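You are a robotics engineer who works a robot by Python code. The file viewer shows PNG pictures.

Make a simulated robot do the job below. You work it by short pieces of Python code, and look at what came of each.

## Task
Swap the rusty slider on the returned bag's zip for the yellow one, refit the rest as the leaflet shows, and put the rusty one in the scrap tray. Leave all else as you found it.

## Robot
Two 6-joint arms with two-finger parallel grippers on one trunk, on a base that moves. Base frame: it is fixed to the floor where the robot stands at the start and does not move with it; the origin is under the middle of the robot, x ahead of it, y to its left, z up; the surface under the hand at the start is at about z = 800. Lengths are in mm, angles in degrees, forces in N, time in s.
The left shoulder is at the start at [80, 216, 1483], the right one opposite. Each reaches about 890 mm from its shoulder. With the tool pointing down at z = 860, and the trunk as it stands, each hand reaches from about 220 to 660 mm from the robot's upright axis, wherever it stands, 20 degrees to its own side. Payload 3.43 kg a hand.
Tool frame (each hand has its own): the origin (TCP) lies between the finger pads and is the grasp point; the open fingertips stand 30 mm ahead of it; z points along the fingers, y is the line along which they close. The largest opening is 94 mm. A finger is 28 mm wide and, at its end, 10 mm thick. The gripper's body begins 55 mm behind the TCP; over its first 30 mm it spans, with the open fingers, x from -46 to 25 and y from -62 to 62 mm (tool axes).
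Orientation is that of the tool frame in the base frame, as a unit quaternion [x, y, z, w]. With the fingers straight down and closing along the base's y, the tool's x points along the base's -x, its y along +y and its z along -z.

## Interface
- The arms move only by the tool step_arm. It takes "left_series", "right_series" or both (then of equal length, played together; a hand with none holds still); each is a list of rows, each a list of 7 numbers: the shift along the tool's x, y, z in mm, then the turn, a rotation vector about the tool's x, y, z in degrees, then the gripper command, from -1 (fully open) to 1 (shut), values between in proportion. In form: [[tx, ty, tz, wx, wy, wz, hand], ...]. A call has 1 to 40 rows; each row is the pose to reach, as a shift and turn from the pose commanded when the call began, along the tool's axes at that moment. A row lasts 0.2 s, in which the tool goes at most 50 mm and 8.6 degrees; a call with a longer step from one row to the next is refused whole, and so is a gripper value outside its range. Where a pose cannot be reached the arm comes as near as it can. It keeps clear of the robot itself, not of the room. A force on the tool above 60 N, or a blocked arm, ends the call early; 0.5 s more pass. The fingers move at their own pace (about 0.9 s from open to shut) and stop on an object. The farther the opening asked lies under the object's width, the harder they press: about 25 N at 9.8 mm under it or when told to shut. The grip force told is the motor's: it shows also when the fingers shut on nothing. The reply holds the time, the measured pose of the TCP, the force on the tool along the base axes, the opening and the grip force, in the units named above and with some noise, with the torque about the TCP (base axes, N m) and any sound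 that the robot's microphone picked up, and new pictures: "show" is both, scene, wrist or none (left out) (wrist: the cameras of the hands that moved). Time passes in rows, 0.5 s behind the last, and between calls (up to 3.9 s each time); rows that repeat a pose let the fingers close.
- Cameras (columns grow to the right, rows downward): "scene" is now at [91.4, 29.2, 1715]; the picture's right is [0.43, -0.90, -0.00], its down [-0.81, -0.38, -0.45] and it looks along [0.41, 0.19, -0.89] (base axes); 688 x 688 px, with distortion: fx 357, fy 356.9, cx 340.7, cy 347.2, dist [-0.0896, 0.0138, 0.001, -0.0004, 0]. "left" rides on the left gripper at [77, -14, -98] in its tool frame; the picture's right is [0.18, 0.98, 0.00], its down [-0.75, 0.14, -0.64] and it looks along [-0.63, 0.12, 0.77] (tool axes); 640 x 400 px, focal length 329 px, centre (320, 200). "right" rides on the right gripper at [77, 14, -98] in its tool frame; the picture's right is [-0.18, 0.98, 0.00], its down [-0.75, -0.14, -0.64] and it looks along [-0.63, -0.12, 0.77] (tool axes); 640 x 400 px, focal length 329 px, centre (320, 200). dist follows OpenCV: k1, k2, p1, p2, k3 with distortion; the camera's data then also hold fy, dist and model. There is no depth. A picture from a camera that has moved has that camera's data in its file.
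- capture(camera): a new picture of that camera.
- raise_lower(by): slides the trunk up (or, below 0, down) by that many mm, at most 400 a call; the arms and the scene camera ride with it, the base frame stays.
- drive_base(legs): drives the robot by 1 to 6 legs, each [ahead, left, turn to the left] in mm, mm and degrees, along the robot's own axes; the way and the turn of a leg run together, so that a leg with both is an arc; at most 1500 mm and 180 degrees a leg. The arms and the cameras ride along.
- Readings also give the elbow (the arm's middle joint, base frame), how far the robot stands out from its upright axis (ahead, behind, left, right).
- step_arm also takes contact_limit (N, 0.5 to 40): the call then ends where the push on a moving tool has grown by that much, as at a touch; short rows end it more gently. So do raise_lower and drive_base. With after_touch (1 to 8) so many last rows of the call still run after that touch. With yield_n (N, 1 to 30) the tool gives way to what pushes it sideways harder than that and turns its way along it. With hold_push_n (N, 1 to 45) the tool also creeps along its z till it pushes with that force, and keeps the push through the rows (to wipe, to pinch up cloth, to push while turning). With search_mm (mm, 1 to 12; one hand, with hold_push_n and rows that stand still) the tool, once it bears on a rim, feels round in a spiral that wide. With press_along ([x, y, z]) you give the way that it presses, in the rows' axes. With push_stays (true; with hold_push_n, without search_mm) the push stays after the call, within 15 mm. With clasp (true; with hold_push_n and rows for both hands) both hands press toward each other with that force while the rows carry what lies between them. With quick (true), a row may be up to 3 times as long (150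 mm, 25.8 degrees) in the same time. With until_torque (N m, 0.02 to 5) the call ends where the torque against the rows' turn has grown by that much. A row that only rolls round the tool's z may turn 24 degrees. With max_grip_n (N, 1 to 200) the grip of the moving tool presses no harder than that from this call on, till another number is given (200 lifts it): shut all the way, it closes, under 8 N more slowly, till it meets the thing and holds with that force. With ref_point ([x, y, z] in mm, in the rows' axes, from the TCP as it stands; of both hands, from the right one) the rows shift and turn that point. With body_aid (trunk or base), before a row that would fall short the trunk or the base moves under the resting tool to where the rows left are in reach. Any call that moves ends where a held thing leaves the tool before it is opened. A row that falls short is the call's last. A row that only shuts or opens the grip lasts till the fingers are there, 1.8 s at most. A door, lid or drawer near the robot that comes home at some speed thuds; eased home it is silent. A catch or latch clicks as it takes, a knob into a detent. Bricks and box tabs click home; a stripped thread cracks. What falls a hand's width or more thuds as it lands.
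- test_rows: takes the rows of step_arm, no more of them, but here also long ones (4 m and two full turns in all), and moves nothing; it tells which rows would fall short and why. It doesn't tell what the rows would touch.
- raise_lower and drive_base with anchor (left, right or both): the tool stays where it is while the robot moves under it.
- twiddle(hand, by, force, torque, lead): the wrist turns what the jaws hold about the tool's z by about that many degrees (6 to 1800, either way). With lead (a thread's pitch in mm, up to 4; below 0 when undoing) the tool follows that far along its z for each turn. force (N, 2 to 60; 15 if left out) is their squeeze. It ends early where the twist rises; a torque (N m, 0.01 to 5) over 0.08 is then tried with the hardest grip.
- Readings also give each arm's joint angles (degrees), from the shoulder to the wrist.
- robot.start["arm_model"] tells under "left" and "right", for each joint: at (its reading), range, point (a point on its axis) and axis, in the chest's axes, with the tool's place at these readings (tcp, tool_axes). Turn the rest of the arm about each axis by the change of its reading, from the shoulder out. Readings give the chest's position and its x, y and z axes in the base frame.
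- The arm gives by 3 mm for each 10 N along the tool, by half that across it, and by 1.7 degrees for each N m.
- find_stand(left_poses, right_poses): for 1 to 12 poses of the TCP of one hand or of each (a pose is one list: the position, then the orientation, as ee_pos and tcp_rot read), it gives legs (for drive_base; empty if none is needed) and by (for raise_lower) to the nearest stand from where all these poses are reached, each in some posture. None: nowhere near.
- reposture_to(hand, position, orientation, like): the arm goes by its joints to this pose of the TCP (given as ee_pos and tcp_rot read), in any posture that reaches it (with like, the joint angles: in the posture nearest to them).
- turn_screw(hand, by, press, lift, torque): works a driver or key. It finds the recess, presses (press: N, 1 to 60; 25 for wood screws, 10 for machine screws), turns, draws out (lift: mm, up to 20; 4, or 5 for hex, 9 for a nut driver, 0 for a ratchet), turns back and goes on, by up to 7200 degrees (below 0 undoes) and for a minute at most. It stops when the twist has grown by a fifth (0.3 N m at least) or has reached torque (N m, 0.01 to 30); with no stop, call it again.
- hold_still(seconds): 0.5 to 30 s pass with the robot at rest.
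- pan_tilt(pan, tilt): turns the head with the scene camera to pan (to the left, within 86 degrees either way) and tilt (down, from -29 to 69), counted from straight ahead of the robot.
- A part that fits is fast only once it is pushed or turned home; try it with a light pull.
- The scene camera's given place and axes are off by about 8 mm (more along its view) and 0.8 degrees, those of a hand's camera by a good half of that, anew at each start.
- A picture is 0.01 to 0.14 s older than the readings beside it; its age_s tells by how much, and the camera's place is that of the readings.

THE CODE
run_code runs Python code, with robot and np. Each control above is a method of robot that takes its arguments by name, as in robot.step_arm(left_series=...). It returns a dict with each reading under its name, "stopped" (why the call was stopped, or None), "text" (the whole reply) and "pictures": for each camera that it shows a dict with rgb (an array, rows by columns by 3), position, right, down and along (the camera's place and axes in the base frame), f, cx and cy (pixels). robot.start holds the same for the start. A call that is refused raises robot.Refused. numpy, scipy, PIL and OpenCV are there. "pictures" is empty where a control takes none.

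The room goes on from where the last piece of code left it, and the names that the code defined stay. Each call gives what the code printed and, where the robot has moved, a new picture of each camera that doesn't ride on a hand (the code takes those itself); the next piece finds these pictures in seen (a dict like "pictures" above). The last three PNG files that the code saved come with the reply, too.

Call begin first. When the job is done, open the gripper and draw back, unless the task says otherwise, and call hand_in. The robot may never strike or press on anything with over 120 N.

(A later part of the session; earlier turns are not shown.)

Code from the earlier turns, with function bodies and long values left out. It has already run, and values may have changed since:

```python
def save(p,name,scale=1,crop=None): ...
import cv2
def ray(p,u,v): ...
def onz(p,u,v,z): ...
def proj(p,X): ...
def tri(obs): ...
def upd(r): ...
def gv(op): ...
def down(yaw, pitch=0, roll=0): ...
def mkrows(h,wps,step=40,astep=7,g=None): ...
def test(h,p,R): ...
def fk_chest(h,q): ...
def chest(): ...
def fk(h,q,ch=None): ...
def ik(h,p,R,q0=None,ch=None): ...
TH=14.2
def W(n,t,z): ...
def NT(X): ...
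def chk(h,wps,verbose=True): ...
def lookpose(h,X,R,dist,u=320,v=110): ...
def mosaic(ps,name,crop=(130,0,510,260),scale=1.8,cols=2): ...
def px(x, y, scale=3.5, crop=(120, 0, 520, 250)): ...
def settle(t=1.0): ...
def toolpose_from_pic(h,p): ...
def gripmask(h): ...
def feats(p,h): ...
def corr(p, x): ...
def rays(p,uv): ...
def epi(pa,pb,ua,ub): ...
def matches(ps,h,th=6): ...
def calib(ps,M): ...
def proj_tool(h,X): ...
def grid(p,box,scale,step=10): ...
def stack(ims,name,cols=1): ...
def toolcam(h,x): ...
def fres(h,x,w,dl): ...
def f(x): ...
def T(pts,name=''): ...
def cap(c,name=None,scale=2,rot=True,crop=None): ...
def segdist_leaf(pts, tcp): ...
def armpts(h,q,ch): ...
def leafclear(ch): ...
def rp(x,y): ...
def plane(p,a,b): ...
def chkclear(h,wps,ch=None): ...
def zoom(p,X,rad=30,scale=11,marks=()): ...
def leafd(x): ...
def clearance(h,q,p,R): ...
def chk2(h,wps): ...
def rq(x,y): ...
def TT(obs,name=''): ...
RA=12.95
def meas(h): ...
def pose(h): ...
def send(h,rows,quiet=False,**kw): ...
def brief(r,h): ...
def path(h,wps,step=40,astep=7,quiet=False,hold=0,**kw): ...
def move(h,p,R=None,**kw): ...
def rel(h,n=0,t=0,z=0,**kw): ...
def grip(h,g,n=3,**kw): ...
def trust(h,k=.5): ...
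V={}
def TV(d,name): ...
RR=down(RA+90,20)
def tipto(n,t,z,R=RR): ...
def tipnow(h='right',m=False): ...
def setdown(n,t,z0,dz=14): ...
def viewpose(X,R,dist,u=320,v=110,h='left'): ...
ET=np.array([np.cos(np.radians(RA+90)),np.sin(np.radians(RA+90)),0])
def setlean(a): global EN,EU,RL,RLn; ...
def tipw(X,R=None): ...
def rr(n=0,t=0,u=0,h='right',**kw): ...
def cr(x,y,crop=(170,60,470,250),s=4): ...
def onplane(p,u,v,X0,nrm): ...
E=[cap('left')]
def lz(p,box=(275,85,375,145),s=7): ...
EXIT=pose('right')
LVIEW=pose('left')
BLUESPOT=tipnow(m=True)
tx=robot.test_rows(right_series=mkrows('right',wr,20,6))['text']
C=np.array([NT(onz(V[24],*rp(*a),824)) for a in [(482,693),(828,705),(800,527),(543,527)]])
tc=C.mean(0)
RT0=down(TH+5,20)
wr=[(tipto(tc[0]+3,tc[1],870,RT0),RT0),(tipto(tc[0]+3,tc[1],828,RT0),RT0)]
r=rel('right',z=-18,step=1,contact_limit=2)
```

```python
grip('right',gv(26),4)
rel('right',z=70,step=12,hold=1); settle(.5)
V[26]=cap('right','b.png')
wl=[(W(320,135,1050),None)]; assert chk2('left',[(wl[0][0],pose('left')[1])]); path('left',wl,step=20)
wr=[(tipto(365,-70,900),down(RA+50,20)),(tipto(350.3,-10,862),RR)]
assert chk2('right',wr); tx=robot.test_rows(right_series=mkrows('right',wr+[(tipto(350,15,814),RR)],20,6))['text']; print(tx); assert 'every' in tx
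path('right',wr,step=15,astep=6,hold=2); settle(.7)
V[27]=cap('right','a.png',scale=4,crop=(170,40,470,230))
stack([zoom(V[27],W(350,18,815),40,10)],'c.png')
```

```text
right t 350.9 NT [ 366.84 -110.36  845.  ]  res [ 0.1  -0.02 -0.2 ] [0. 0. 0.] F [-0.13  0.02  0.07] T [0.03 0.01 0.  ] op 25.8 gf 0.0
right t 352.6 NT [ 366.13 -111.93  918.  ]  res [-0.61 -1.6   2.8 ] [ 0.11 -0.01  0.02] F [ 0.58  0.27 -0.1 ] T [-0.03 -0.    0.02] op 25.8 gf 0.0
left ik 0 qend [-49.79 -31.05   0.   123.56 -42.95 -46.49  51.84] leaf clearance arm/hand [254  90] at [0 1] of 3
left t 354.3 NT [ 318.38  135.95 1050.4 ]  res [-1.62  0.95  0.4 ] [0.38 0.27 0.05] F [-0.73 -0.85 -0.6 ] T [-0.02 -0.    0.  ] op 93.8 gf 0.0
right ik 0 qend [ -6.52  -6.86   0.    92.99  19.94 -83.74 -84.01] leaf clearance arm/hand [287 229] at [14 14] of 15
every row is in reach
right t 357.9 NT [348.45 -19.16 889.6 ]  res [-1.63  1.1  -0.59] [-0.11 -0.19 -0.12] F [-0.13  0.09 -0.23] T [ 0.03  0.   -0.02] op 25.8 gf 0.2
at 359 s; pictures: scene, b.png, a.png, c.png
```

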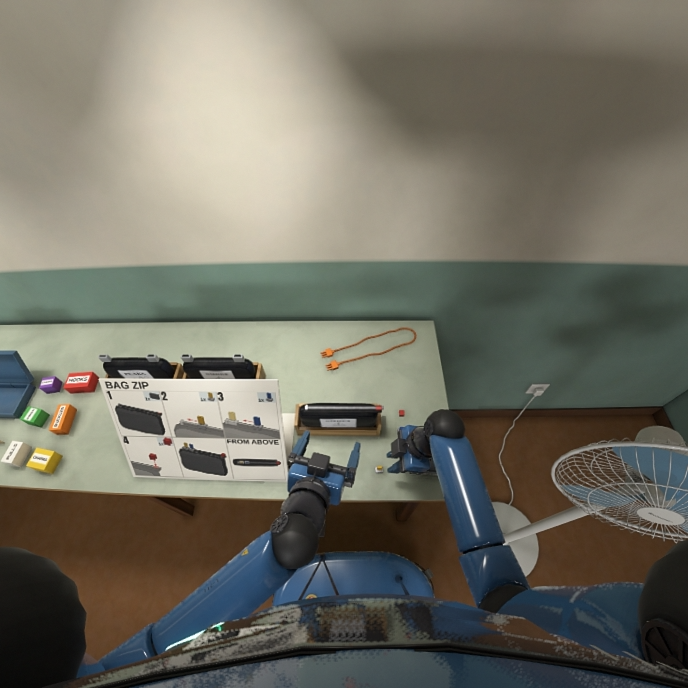

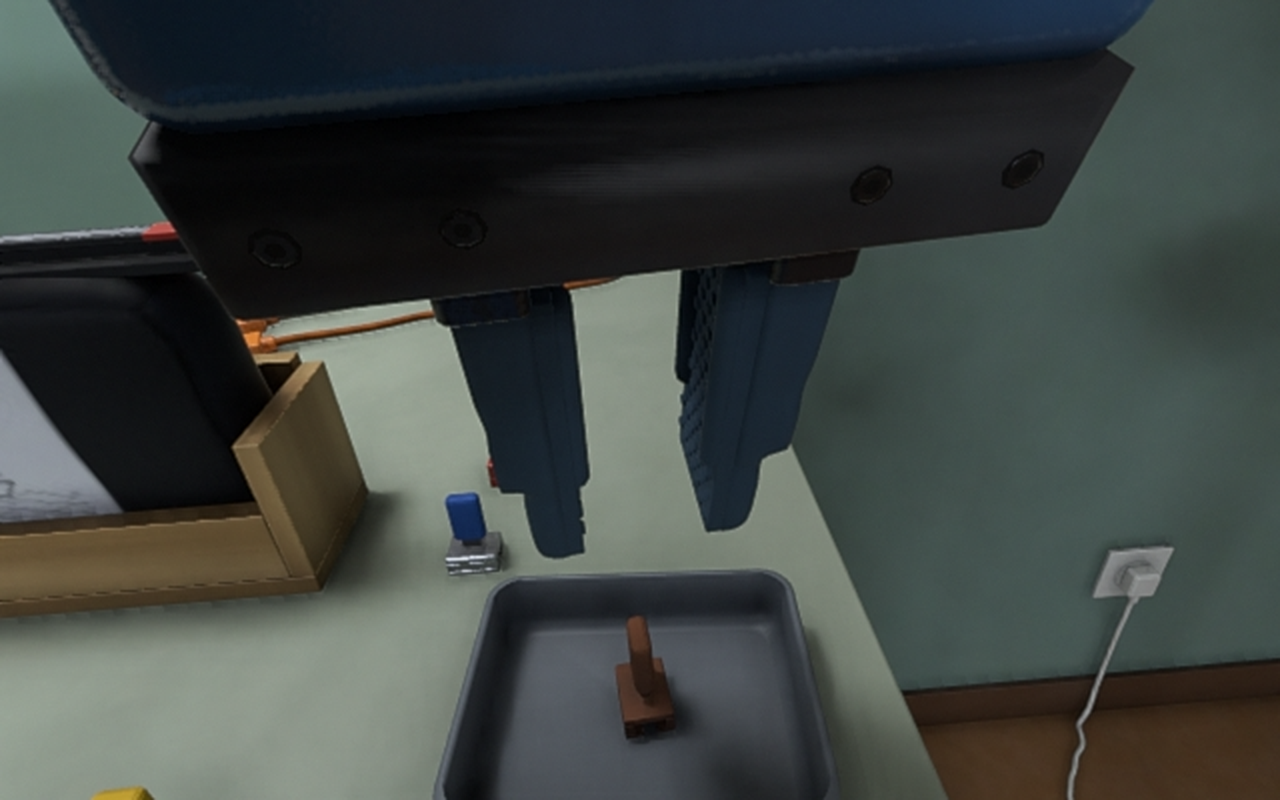

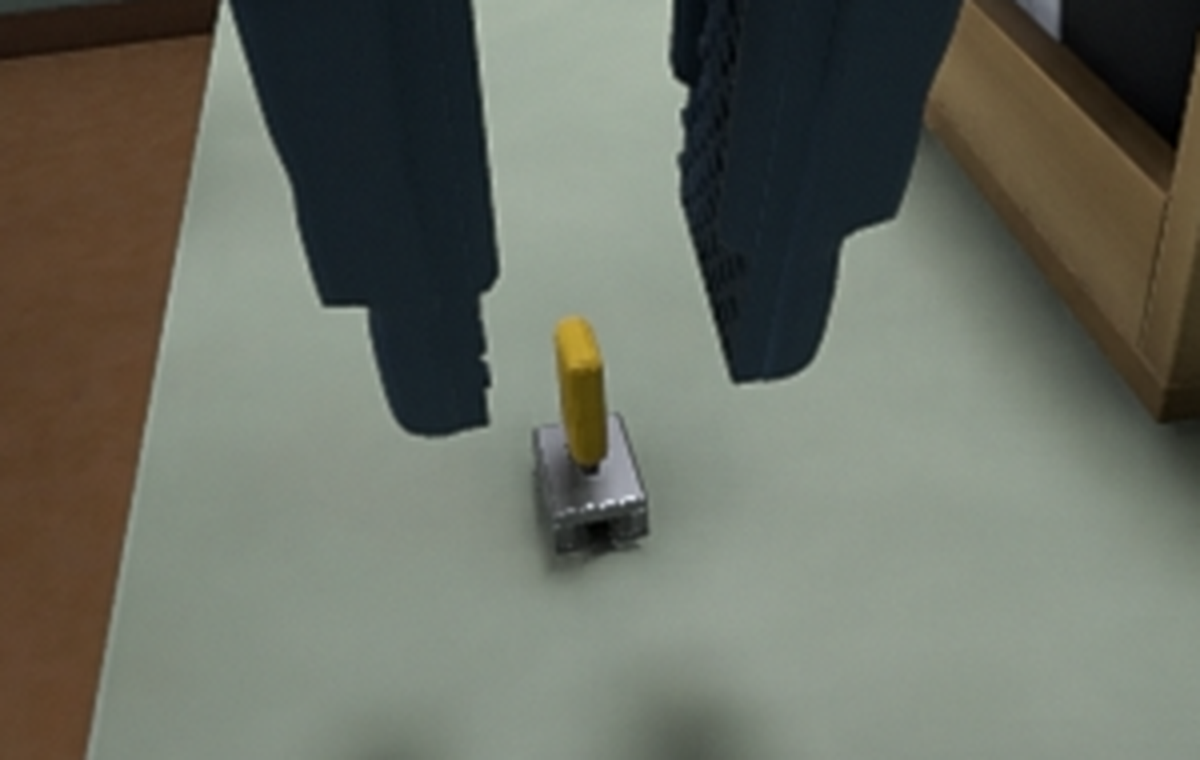

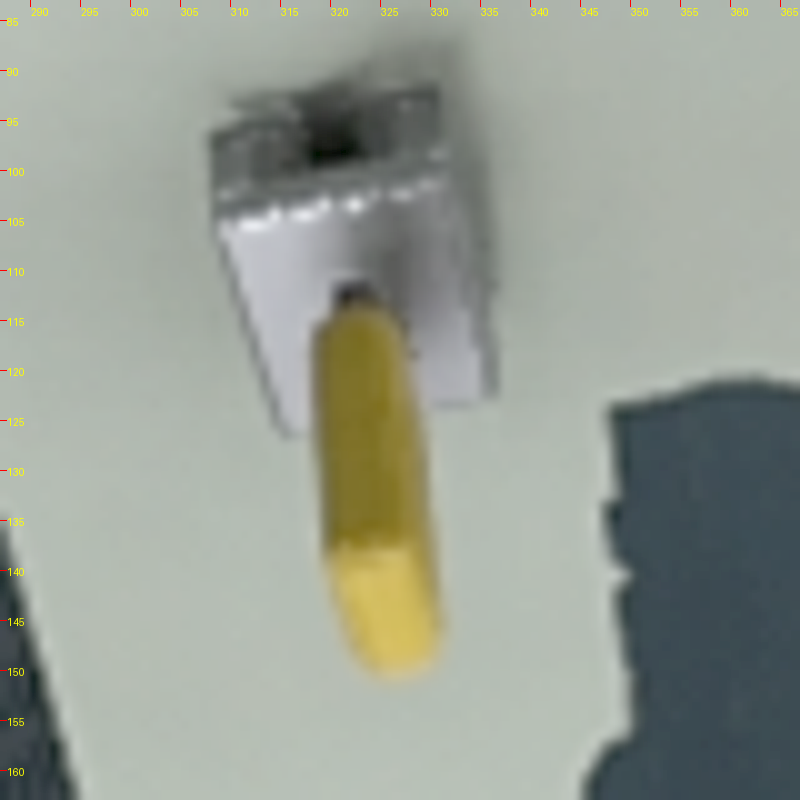

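```python
C=np.array([NT(onz(V[27],*q,808.3)) for q in [(308.3,105.7),(332.3,100.7),(315.3,126.7),(336.7,122.7)]]); print(C,C.mean(0)); yc=C.mean(0)
ax=C[2]+C[3]-C[0]-C[1]; print('heading',np.degrees(np.arctan2(ax[0],ax[1])))
Cb=np.array([NT(onz(V[21],*cr(*q,crop=(170,40,470,230)),808.3)) for q in [(564,639),(672,621),(546,533),(643,517)]]); print(Cb.mean(0),BLUESPOT)
move('right',tipto(yc[0]+1,yc[1]-6,838),RR,step=10,hold=1)
r=move('right',tipto(yc[0]+1,yc[1]-3.5,814),RR,step=4,hold=2,contact_limit=3); brief(settle(.7),'right'); print(tipnow(m=True))
V[28]=cap('right')
stack([grid(V[20],(285,105,355,205),9,5),grid(V[28],(285,105,355,205),9,5)],'c.png',2)
```

```text
[[359.08   7.08 808.3 ]
 [344.36   6.75 808.3 ]
 [358.7   25.68 808.3 ]
 [344.59  25.55 808.3 ]] [351.69  16.27 808.3 ]
heading -0.22807638457278545
[455.01 -49.58 808.3 ] [453.89 -50.93 812.62]
right t 360.0 NT [352.9    1.68 865.9 ]  res [ 0.43  1.68 -0.29] [-0.11 -0.19 -0.12] F [ 1.62 -0.93  0.  ] T [-0.03 -0.    0.01] op 25.8 gf 0.0
right t 362.0 NT [353.26   3.14 842.7 ]  res [0.8  0.63 0.51] [-0.11 -0.19 -0.12] F [-0.02 -0.22 -0.15] T [-0.   -0.01 -0.02] op 25.8 gf 0.1
right t 362.7 NT [353.14   3.07 842.7 ]  res [0.68 0.56 0.51] [-0.11 -0.19 -0.12] F [-0.2  -0.07 -0.2 ] T [-0.01  0.04 -0.01] op 25.8 gf 0.1
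[353.48  13.27 814.49]
at 363 s; pictures: scene, c.png
```

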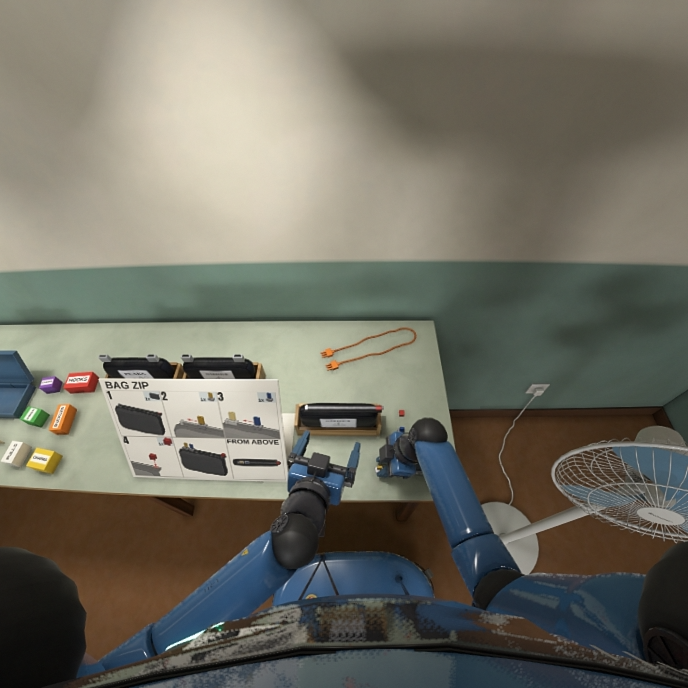

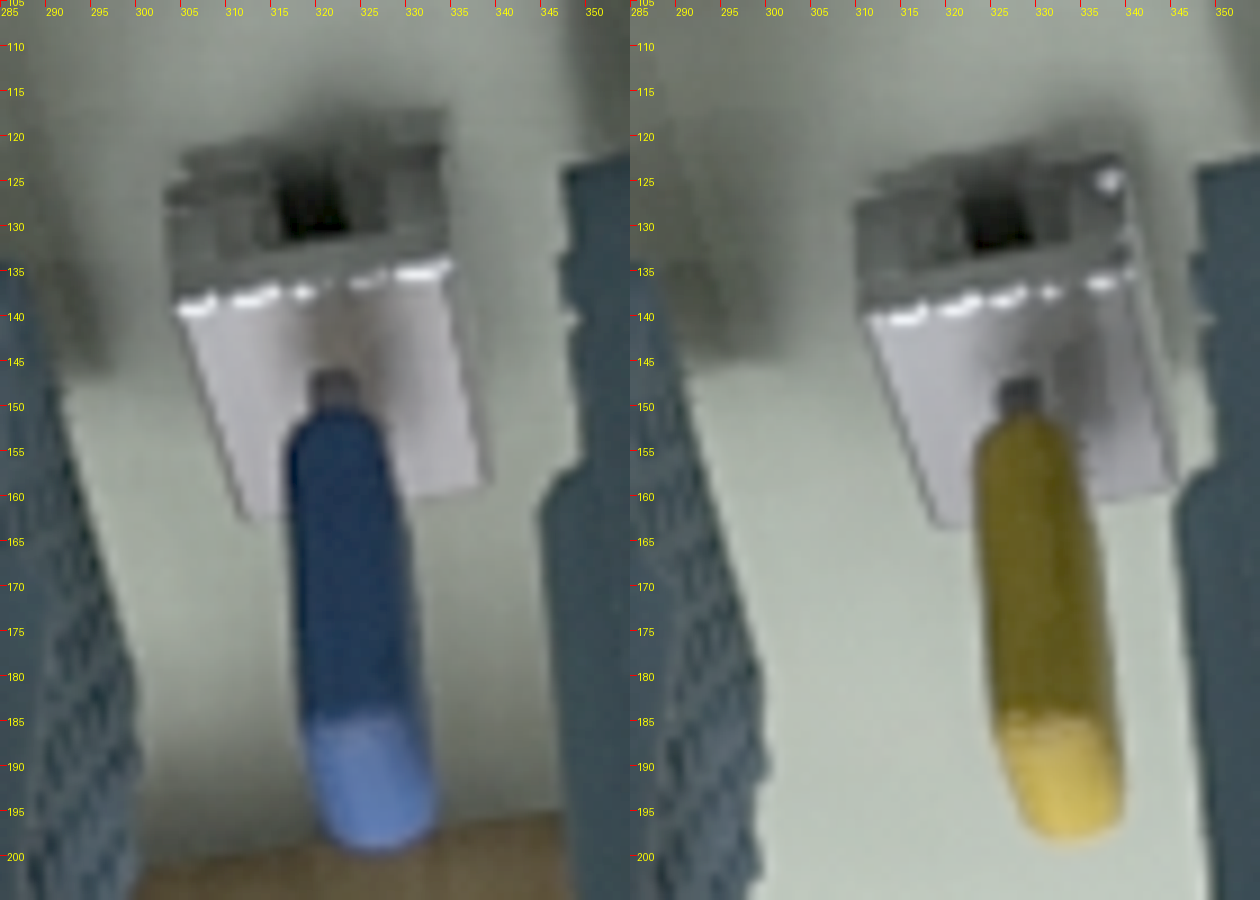

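```python
rel('right',n=-3,z=-.5,step=1.5,hold=2); brief(settle(.5),'right'); print(tipnow(m=True))
V[28]=cap('right')
stack([grid(V[20],(285,105,355,205),9,5),grid(V[28],(285,105,355,205),9,5)],'c.png',2)
```

```text
right t 363.8 NT [349.24   2.3  841.2 ]  res [-0.23 -0.21 -0.49] [-0.11 -0.19 -0.12] F [-0.34  0.15  0.29] T [-0.04  0.01  0.03] op 25.8 gf 0.2
right t 364.3 NT [349.21   2.2  841.1 ]  res [-0.25 -0.3  -0.59] [-0.11 -0.19 -0.12] F [0.15 0.19 0.51] T [ 0.01 -0.03 -0.03] op 25.8 gf 0.0
[349.55  12.41 812.89]
at 364 s; pictures: scene, c.png
```

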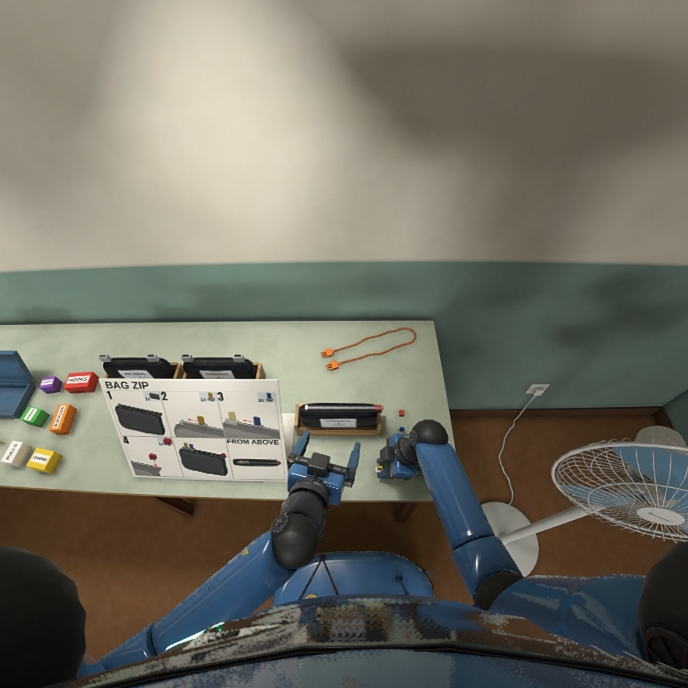

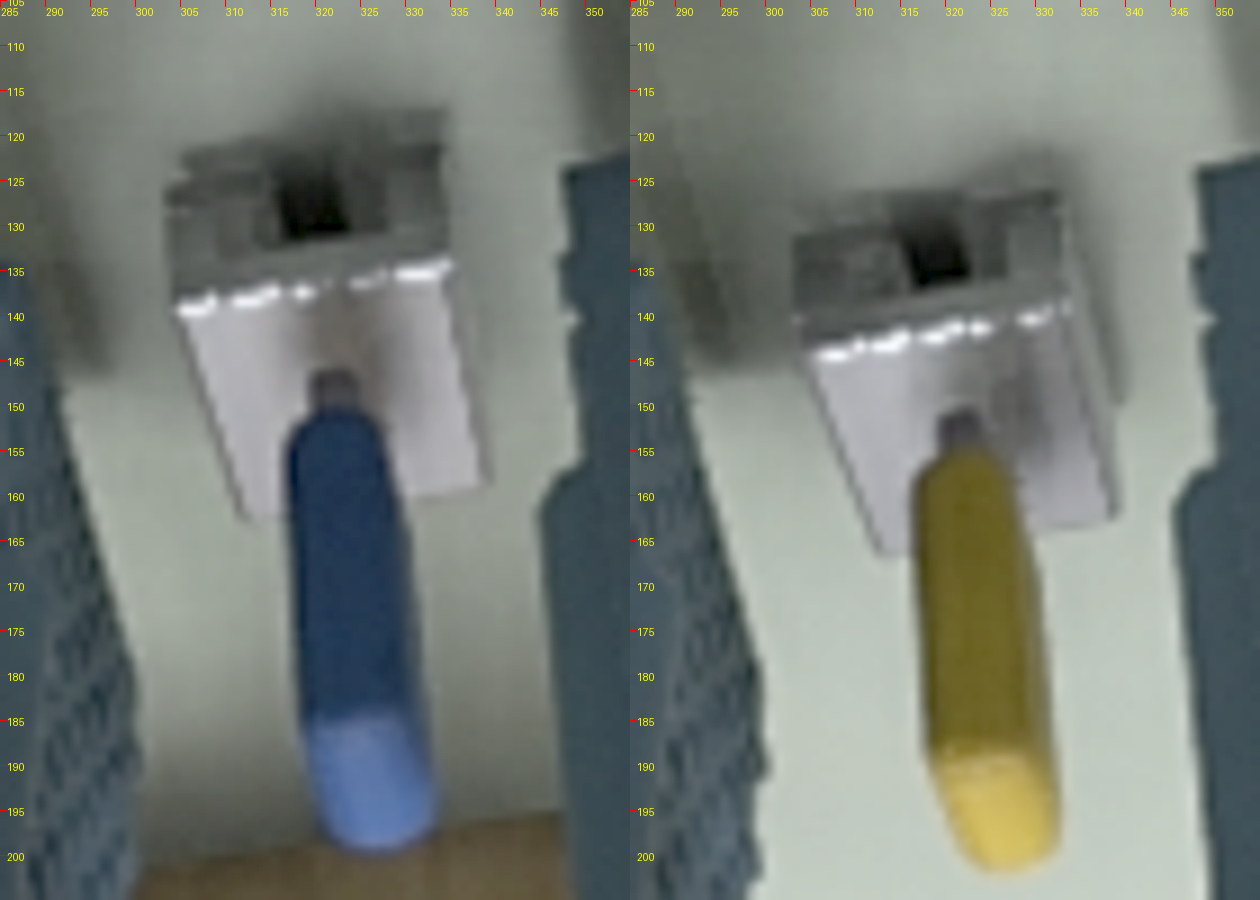

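```python
rel('right',t=2,step=1,hold=1)
grip('right',gv(11),2)
grip('right',1,4); settle(.5); YGRASP=tipnow(m=True); print(YGRASP)
V[29]=cap('right')
rel('right',z=30,step=8)
wr=[(tipto(380,-30,900),RR),(tipto(455,-40,945),RLn),(EXIT[0]-20*ET,RLn)]
assert chk2('right',wr); path('right',wr,step=15,astep=4,hold=2)
wl=[(LVIEW[0]+W(-30,50,20),LVIEW[1]),LVIEW]
assert chk2('left',wl); tx=robot.test_rows(left_series=mkrows('left',wl,20,6))['text']; print(tx); assert 'every' in tx
path('left',wl,step=20,hold=2); brief(settle(1),'right')
V[30]=cap('right'); L22=cap('left','left.png')
stack([grid(V[('ex',5)],(280,90,360,170),7),grid(V[30],(280,90,360,170),7)],'b.png',2)
stack([grid(E[4],(235,75,375,145),8,10),grid(L22,(235,75,375,145),8,10)],'c.png',1)
```

```text
right t 365.2 NT [348.27   5.02 841.9 ]  res [-1.19  0.51  0.21] [-0.11 -0.19 -0.12] F [-0.41 -0.41 -0.2 ] T [-0.01  0.01  0.02] op 25.8 gf 0.0
right t 366.4 NT [349.24   5.6  842.3 ]  res [-0.22  1.09  0.61] [-0.11 -0.16 -0.28] F [-0.18 -0.21  0.05] T [0.01 0.01 0.  ] op 10.8 gf 0.0
right t 368.4 NT [349.34   5.57 842.  ]  res [-0.12  1.07  0.31] [-0.02 -0.12 -0.11] F [-0.23 -0.13  0.4 ] T [ 0.05 -0.   -0.02] op 4.9 gf 24.6
[349.64  15.82 813.81]
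right t 370.1 NT [348.81   4.68 871.3 ]  res [-0.66  0.17 -0.39] [-0.02 -0.09 -0.27] F [ 0.12  0.07 -0.8 ] T [-0.02 -0.    0.  ] op 4.9 gf 24.4
right ik 0 qend [ -2.79   5.55   0.    94.09  19.48 -91.34 -85.28] leaf clearance arm/hand [272 216] at [0 0] of 9
right t 373.2 NT [457.74 -35.26 975.3 ]  res [-0.11  1.53  1.67] [ 0.32 -0.11  0.15] F [-0.07  0.2   0.41] T [ 0.03  0.   -0.01] op 4.9 gf 24.6
left ik 0 qend [-57.79 -11.83   0.    98.26 -52.   -48.31  65.26] leaf clearance arm/hand [241  93] at [6 0] of 7
every row is in reach
left t 375.5 NT [361.6   25.48 984.  ]  res [-0.23 -0.74  0.34] [0.48 0.24 0.1 ] F [-0.39 -0.61 -0.5 ] T [ 0.03  0.   -0.01] op 93.8 gf 0.1
right t 376.5 NT [458.12 -36.19 973.  ]  res [ 0.28  0.6  -0.63] [ 0.23 -0.14 -0.11] F [-0.02 -0.27 -0.02] T [ 0.    0.   -0.01] op 4.9 gf 24.3
at 376 s; pictures: scene, left.png, b.png, c.png
```

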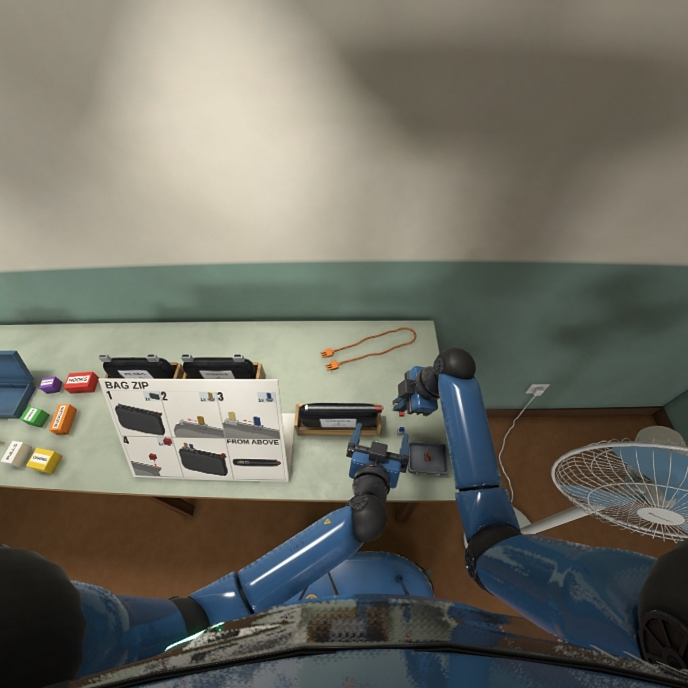

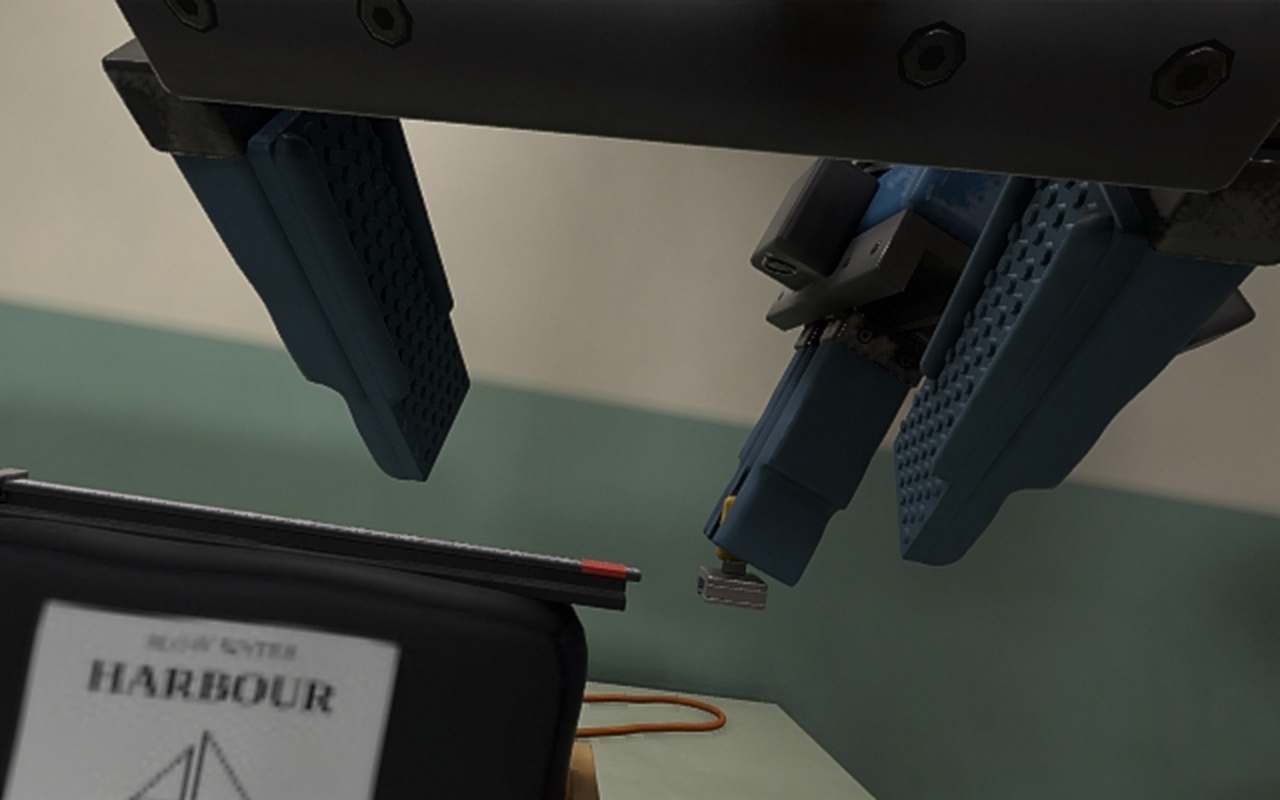

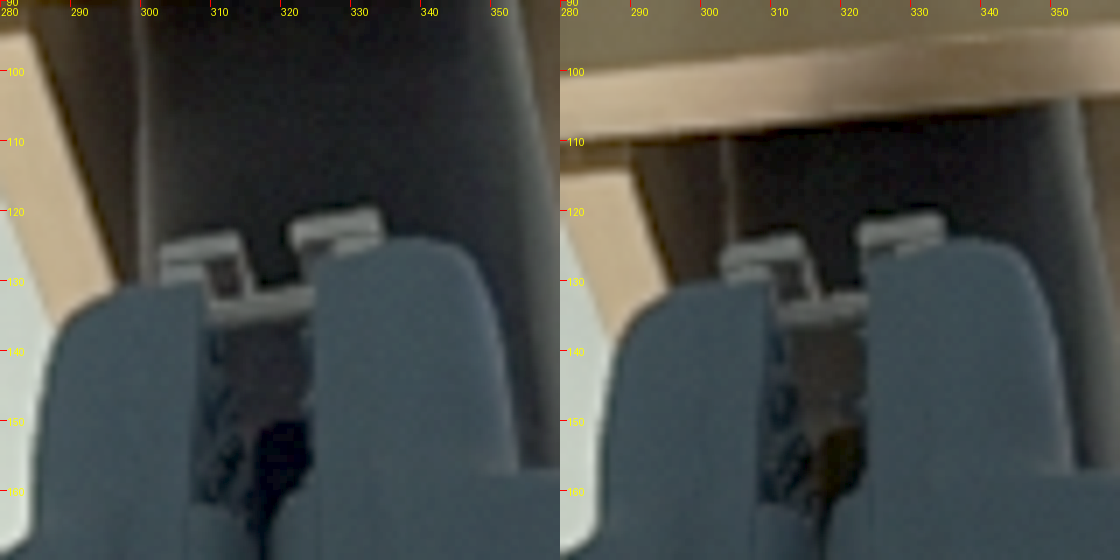

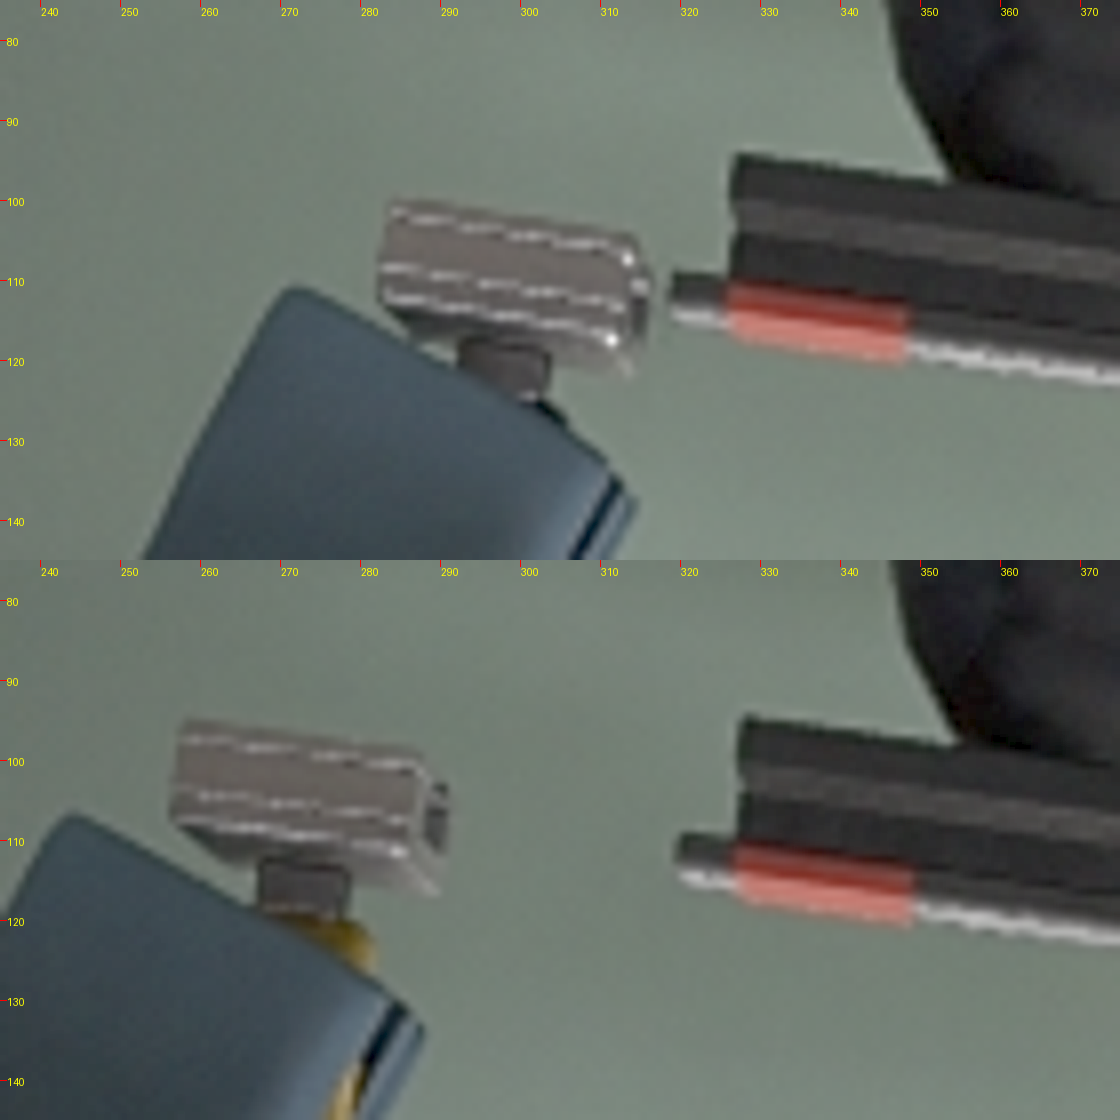

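```python
def look(ref=4,box=(295,88,355,128)):
    settle(.7); l=cap('left'); rgt=cap('right')
    stack([grid(E[ref],box,12,5),grid(l,box,12,5)],'c.png',2)
    stack([grid(V[('ex',ref+1)],(275,85,365,145),8,5),grid(rgt,(275,85,365,145),8,5)],'b.png',2)
    print(tipnow(m=True),tipnow()); return l,rgt
rr(t=15,u=-.3,step=2,hold=2,contact_limit=2)
l,rg=look()
```

```text
right t 378.6 NT [457.46 -22.51 973.1 ]  res [-0.75 -0.71 -0.23] [ 0.23 -0.14 -0.11] F [-0.26  0.23 -0.55] T [ 0.01  0.03 -0.01] op 4.9 gf 24.4
[461.08 -12.31 945.16] [461.77 -11.61 945.34]
at 379 s; pictures: scene, c.png, b.png
```

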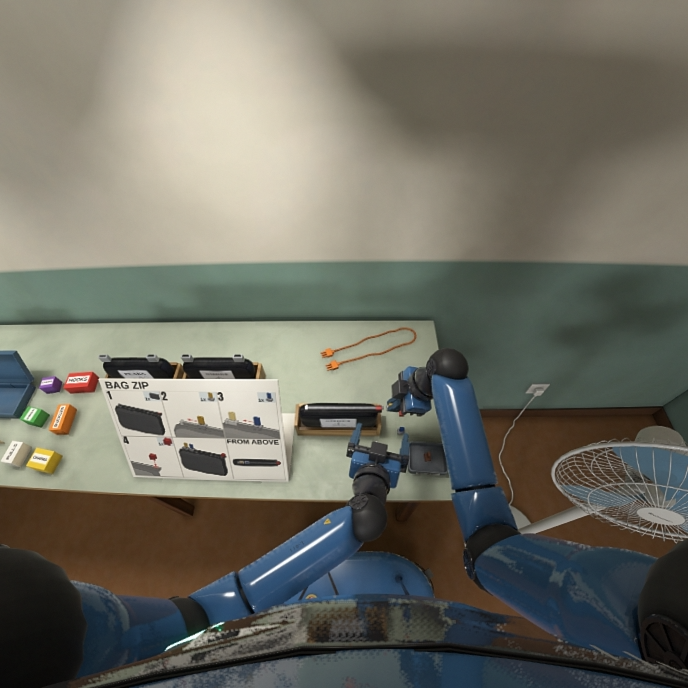

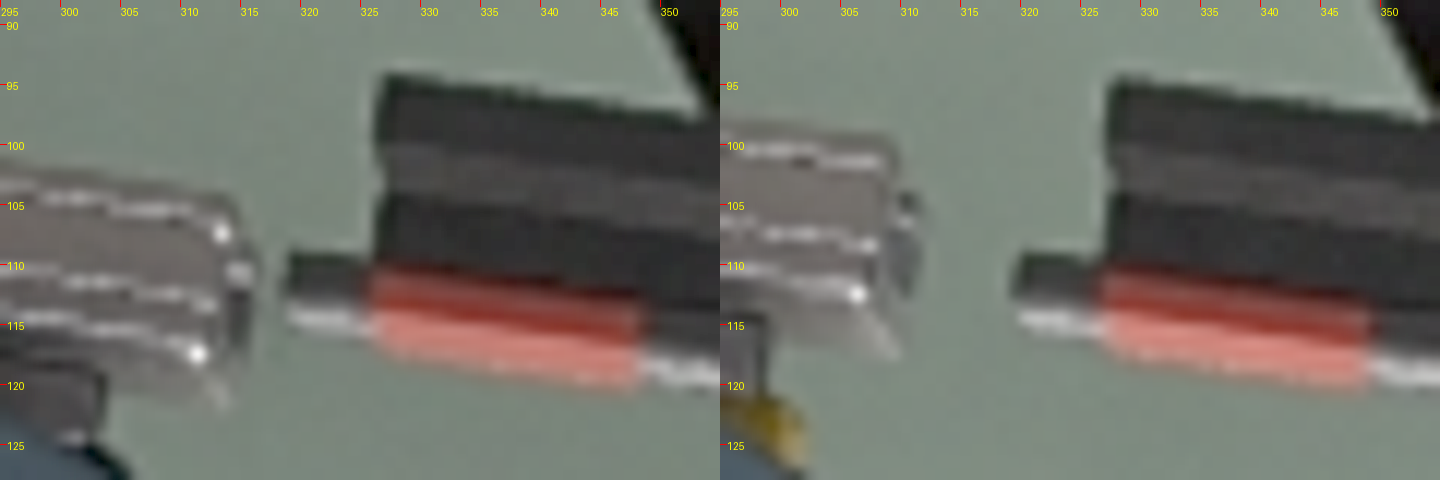

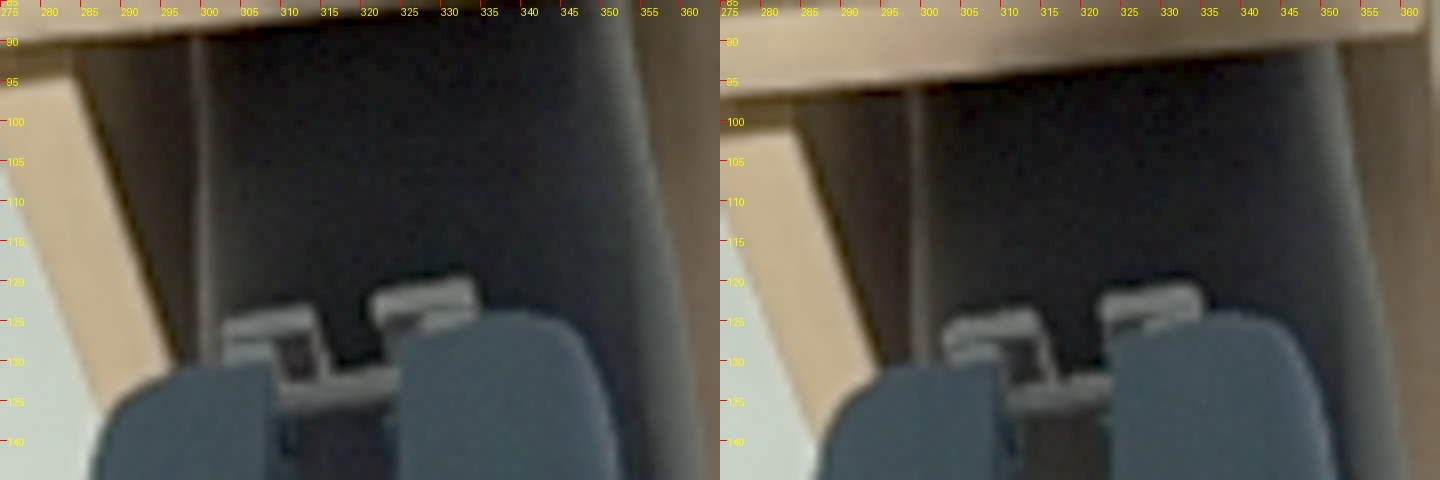

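```python
def gray(p): return cv2.cvtColor(p['rgb'],cv2.COLOR_RGB2GRAY).astype(np.float32)
def tmatch(ref,cur,box,guess=(0,0),sr=12,up=8,blur=0.8):
    a=cv2.GaussianBlur(gray(ref),(0,0),blur); b=cv2.GaussianBlur(gray(cur),(0,0),blur)
    t=cv2.resize(a[box[1]:box[3],box[0]:box[2]],None,fx=up,fy=up,interpolation=cv2.INTER_CUBIC)
    x0,y0=box[0]+guess[0]-sr,box[1]+guess[1]-sr
    s=cv2.resize(b[y0:box[3]+guess[1]+sr,x0:box[2]+guess[0]+sr],None,fx=up,fy=up,interpolation=cv2.INTER_CUBIC)
    m=cv2.matchTemplate(s,t,cv2.TM_CCOEFF_NORMED); _,v,_,l=cv2.minMaxLoc(m)
    return np.array([x0+l[0]/up-box[0],y0+l[1]/up-box[1]]),round(v,2)
def side(l,g=0):
    dr,c1=tmatch(E[4],l,(325,90,350,106),sr=8)          # flange end
    ds,c2=tmatch(E[4],l,(284,96,314,121),guess=(g,int(g*.13)),sr=14)   # slider
    d=ds-dr; gap=(2.2-d[0])/1.5; up=(d[1]-.13*d[0]+2.2)/1.5
    print('rail shift',dr,c1,'slider shift',ds,c2,'gap %.1f  height error %.2f'%(gap,up)); return gap,up
for k in (2,3,4): side(E[k],g={2:21,3:11,4:0}[k])
side(l)
def edges(p,v):
    g=cv2.GaussianBlur(gray(p),(0,0),.8)[v-3:v+4].mean(0); x=np.arange(640)+.5
    i=285+np.argmax(np.where((x[285:312]>0),g[285:312]*(g[285:312]<90),0))
    return np.round(g[290:310]),np.round(g[345:362])
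A=onz(V[('ex',5)],283.5,94.5,868); print(NT(A))
def lateral(rg,gap,up):
    ref=V[('ex',5)]; q=dict(ref); q['position']=ref['position']+(1.5-gap)*ET+(up-1.47)*EU
    pr=proj(q,A)-proj(ref,A)
    d,c=tmatch(ref,rg,(272,88,293,104),guess=(int(pr[0]),int(pr[1])),sr=7)
    q2=dict(q); q2['position']=q['position']+EN; J=proj(q2,A)-proj(q,A)
    e=(d-pr)@J/(J@J); print('rack shift',d,c,'expected',pr,'lateral error %.2f'%e); return e
lateral(rg,*side(l))
lateral(V[('ex',4)],*side(E[3],11))
```

```text
rail shift [0.   0.62] 0.97 slider shift [13.    0.75] 0.67 gap -7.2  height error 0.42
rail shift [0.25 1.38] 1.0 slider shift [10.25  1.88] 0.95 gap -5.2  height error 0.93
rail shift [0. 0.] 1.0 slider shift [0. 0.] 1.0 gap 1.5  height error 1.47
rail shift [0.75 0.25] 1.0 slider shift [-4.5  -4.25] 0.91 gap 5.0  height error -1.08
[501.78  21.94 868.  ]
rail shift [0.75 0.25] 1.0 slider shift [-4.5  -4.25] 0.91 gap 5.0  height error -1.08
rack shift [0.12 6.62] 1.0 expected [1.32 6.4 ] lateral error -0.86
rail shift [0.25 1.38] 1.0 slider shift [10.25  1.88] 0.95 gap -5.2  height error 0.93
rack shift [-2.62 -7.88] 1.0 expected [-2.68 -7.15] lateral error 0.13
at 379 s; pictures: none, as the robot has not moved
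```

```python
def measure():
    settle(.6); l=cap('left'); rg=cap('right'); gap,up=side(l); e=lateral(rg,gap,up); return gap,up,e,l,rg
def align(gap,up,e,tg=2.5,N=6):
    for i in range(N):
        rr(n=-e,t=gap-tg,u=-up,step=1,hold=1,quiet=True)
        gap,up,e,l,rg=measure()
        if abs(up)<.3 and abs(e)<.45 and gap<tg+1.2: break
    return gap,up,e,l,rg
gap,up,e,l,rg=align(5.0,-1.08,-.86)
l,rg=look()
```

```text
rail shift [0.75 0.25] 1.0 slider shift [-1.25 -0.88] 0.92 gap 2.8  height error 0.89
rack shift [0.25 1.75] 1.0 expected [0.5  2.03] lateral error -0.14
rail shift [0.75 0.25] 1.0 slider shift [-1.12 -1.25] 0.91 gap 2.7  height error 0.63
rack shift [0.38 2.12] 1.0 expected [0.47 2.2 ] lateral error -0.05
rail shift [0.88 0.25] 1.0 slider shift [ 0.5  -2.12] 0.92 gap 1.7  height error -0.08
rack shift [0.12 1.75] 1.0 expected [0.07 1.81] lateral error 0.04
[463.62  -8.   944.56] [462.93  -8.62 945.03]
at 384 s; pictures: scene, c.png, b.png
```

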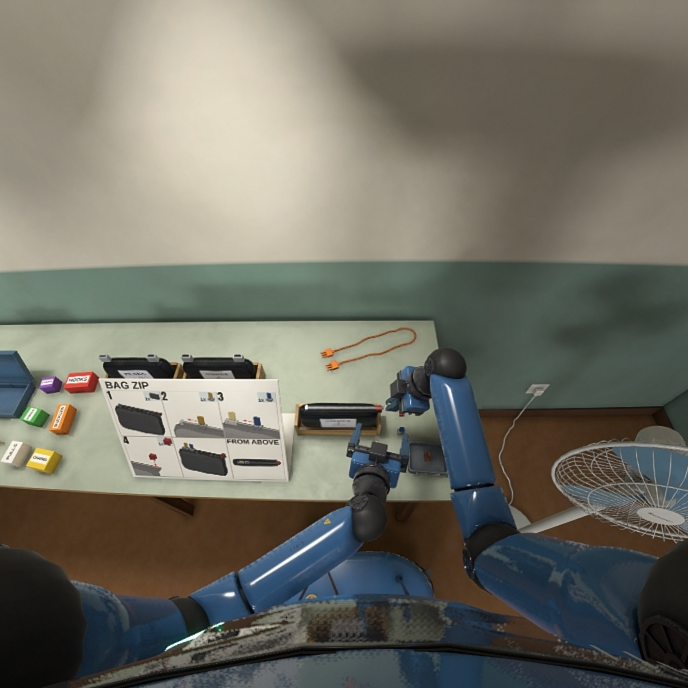

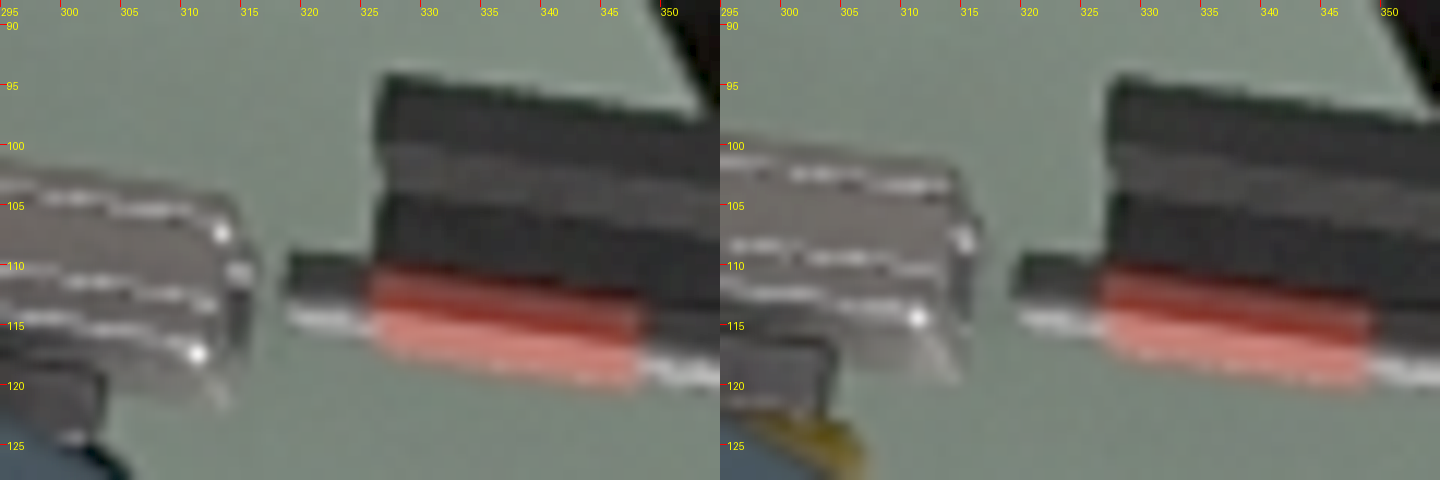

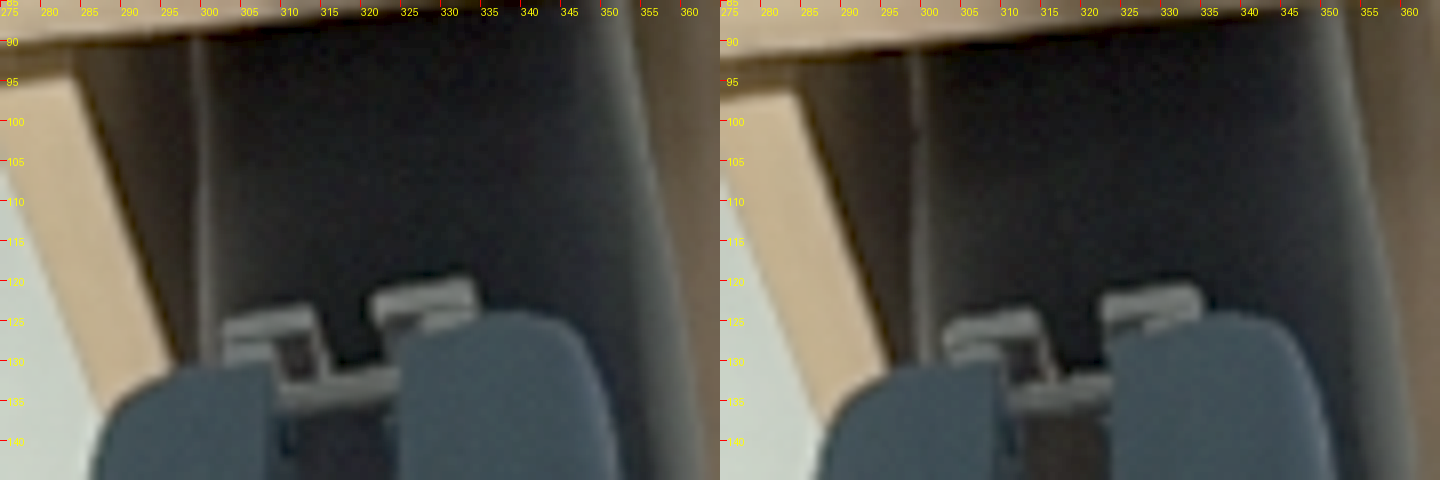

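```python
rr(u=.5,hold=1)
gap,up,e,l,rg=measure()
r=rr(t=5,step=1,hold=2,contact_limit=2)
l,rg=look(3,(300,88,360,128)); side(l,8)
```

```text
right t 384.4 NT [459.97 -18.29 972.5 ]  res [ 0.66  0.51 -1.02] [ 0.23 -0.14 -0.11] F [ 0.46  0.19 -0.3 ] T [ 0.   -0.02 -0.03] op 4.9 gf 24.5
rail shift [0.75 0.25] 1.0 slider shift [ 0.62 -2.12] 0.92 gap 1.6  height error -0.11
rack shift [0.12 1.88] 1.0 expected [0.01 1.65] lateral error 0.05
right t 386.6 NT [458.74 -13.75 975.5 ]  res [-0.68  0.05  1.98] [ 0.23 -0.14 -0.11] F [0.28 0.12 0.23] T [-0.    0.02  0.02] op 4.9 gf 24.3
[462.37  -3.56 947.66] [462.98  -3.62 945.52]
rail shift [1.   0.88] 1.0 slider shift [6.88 1.12] 0.9 gap -2.4  height error 1.12
at 387 s; pictures: scene, c.png, b.png
```

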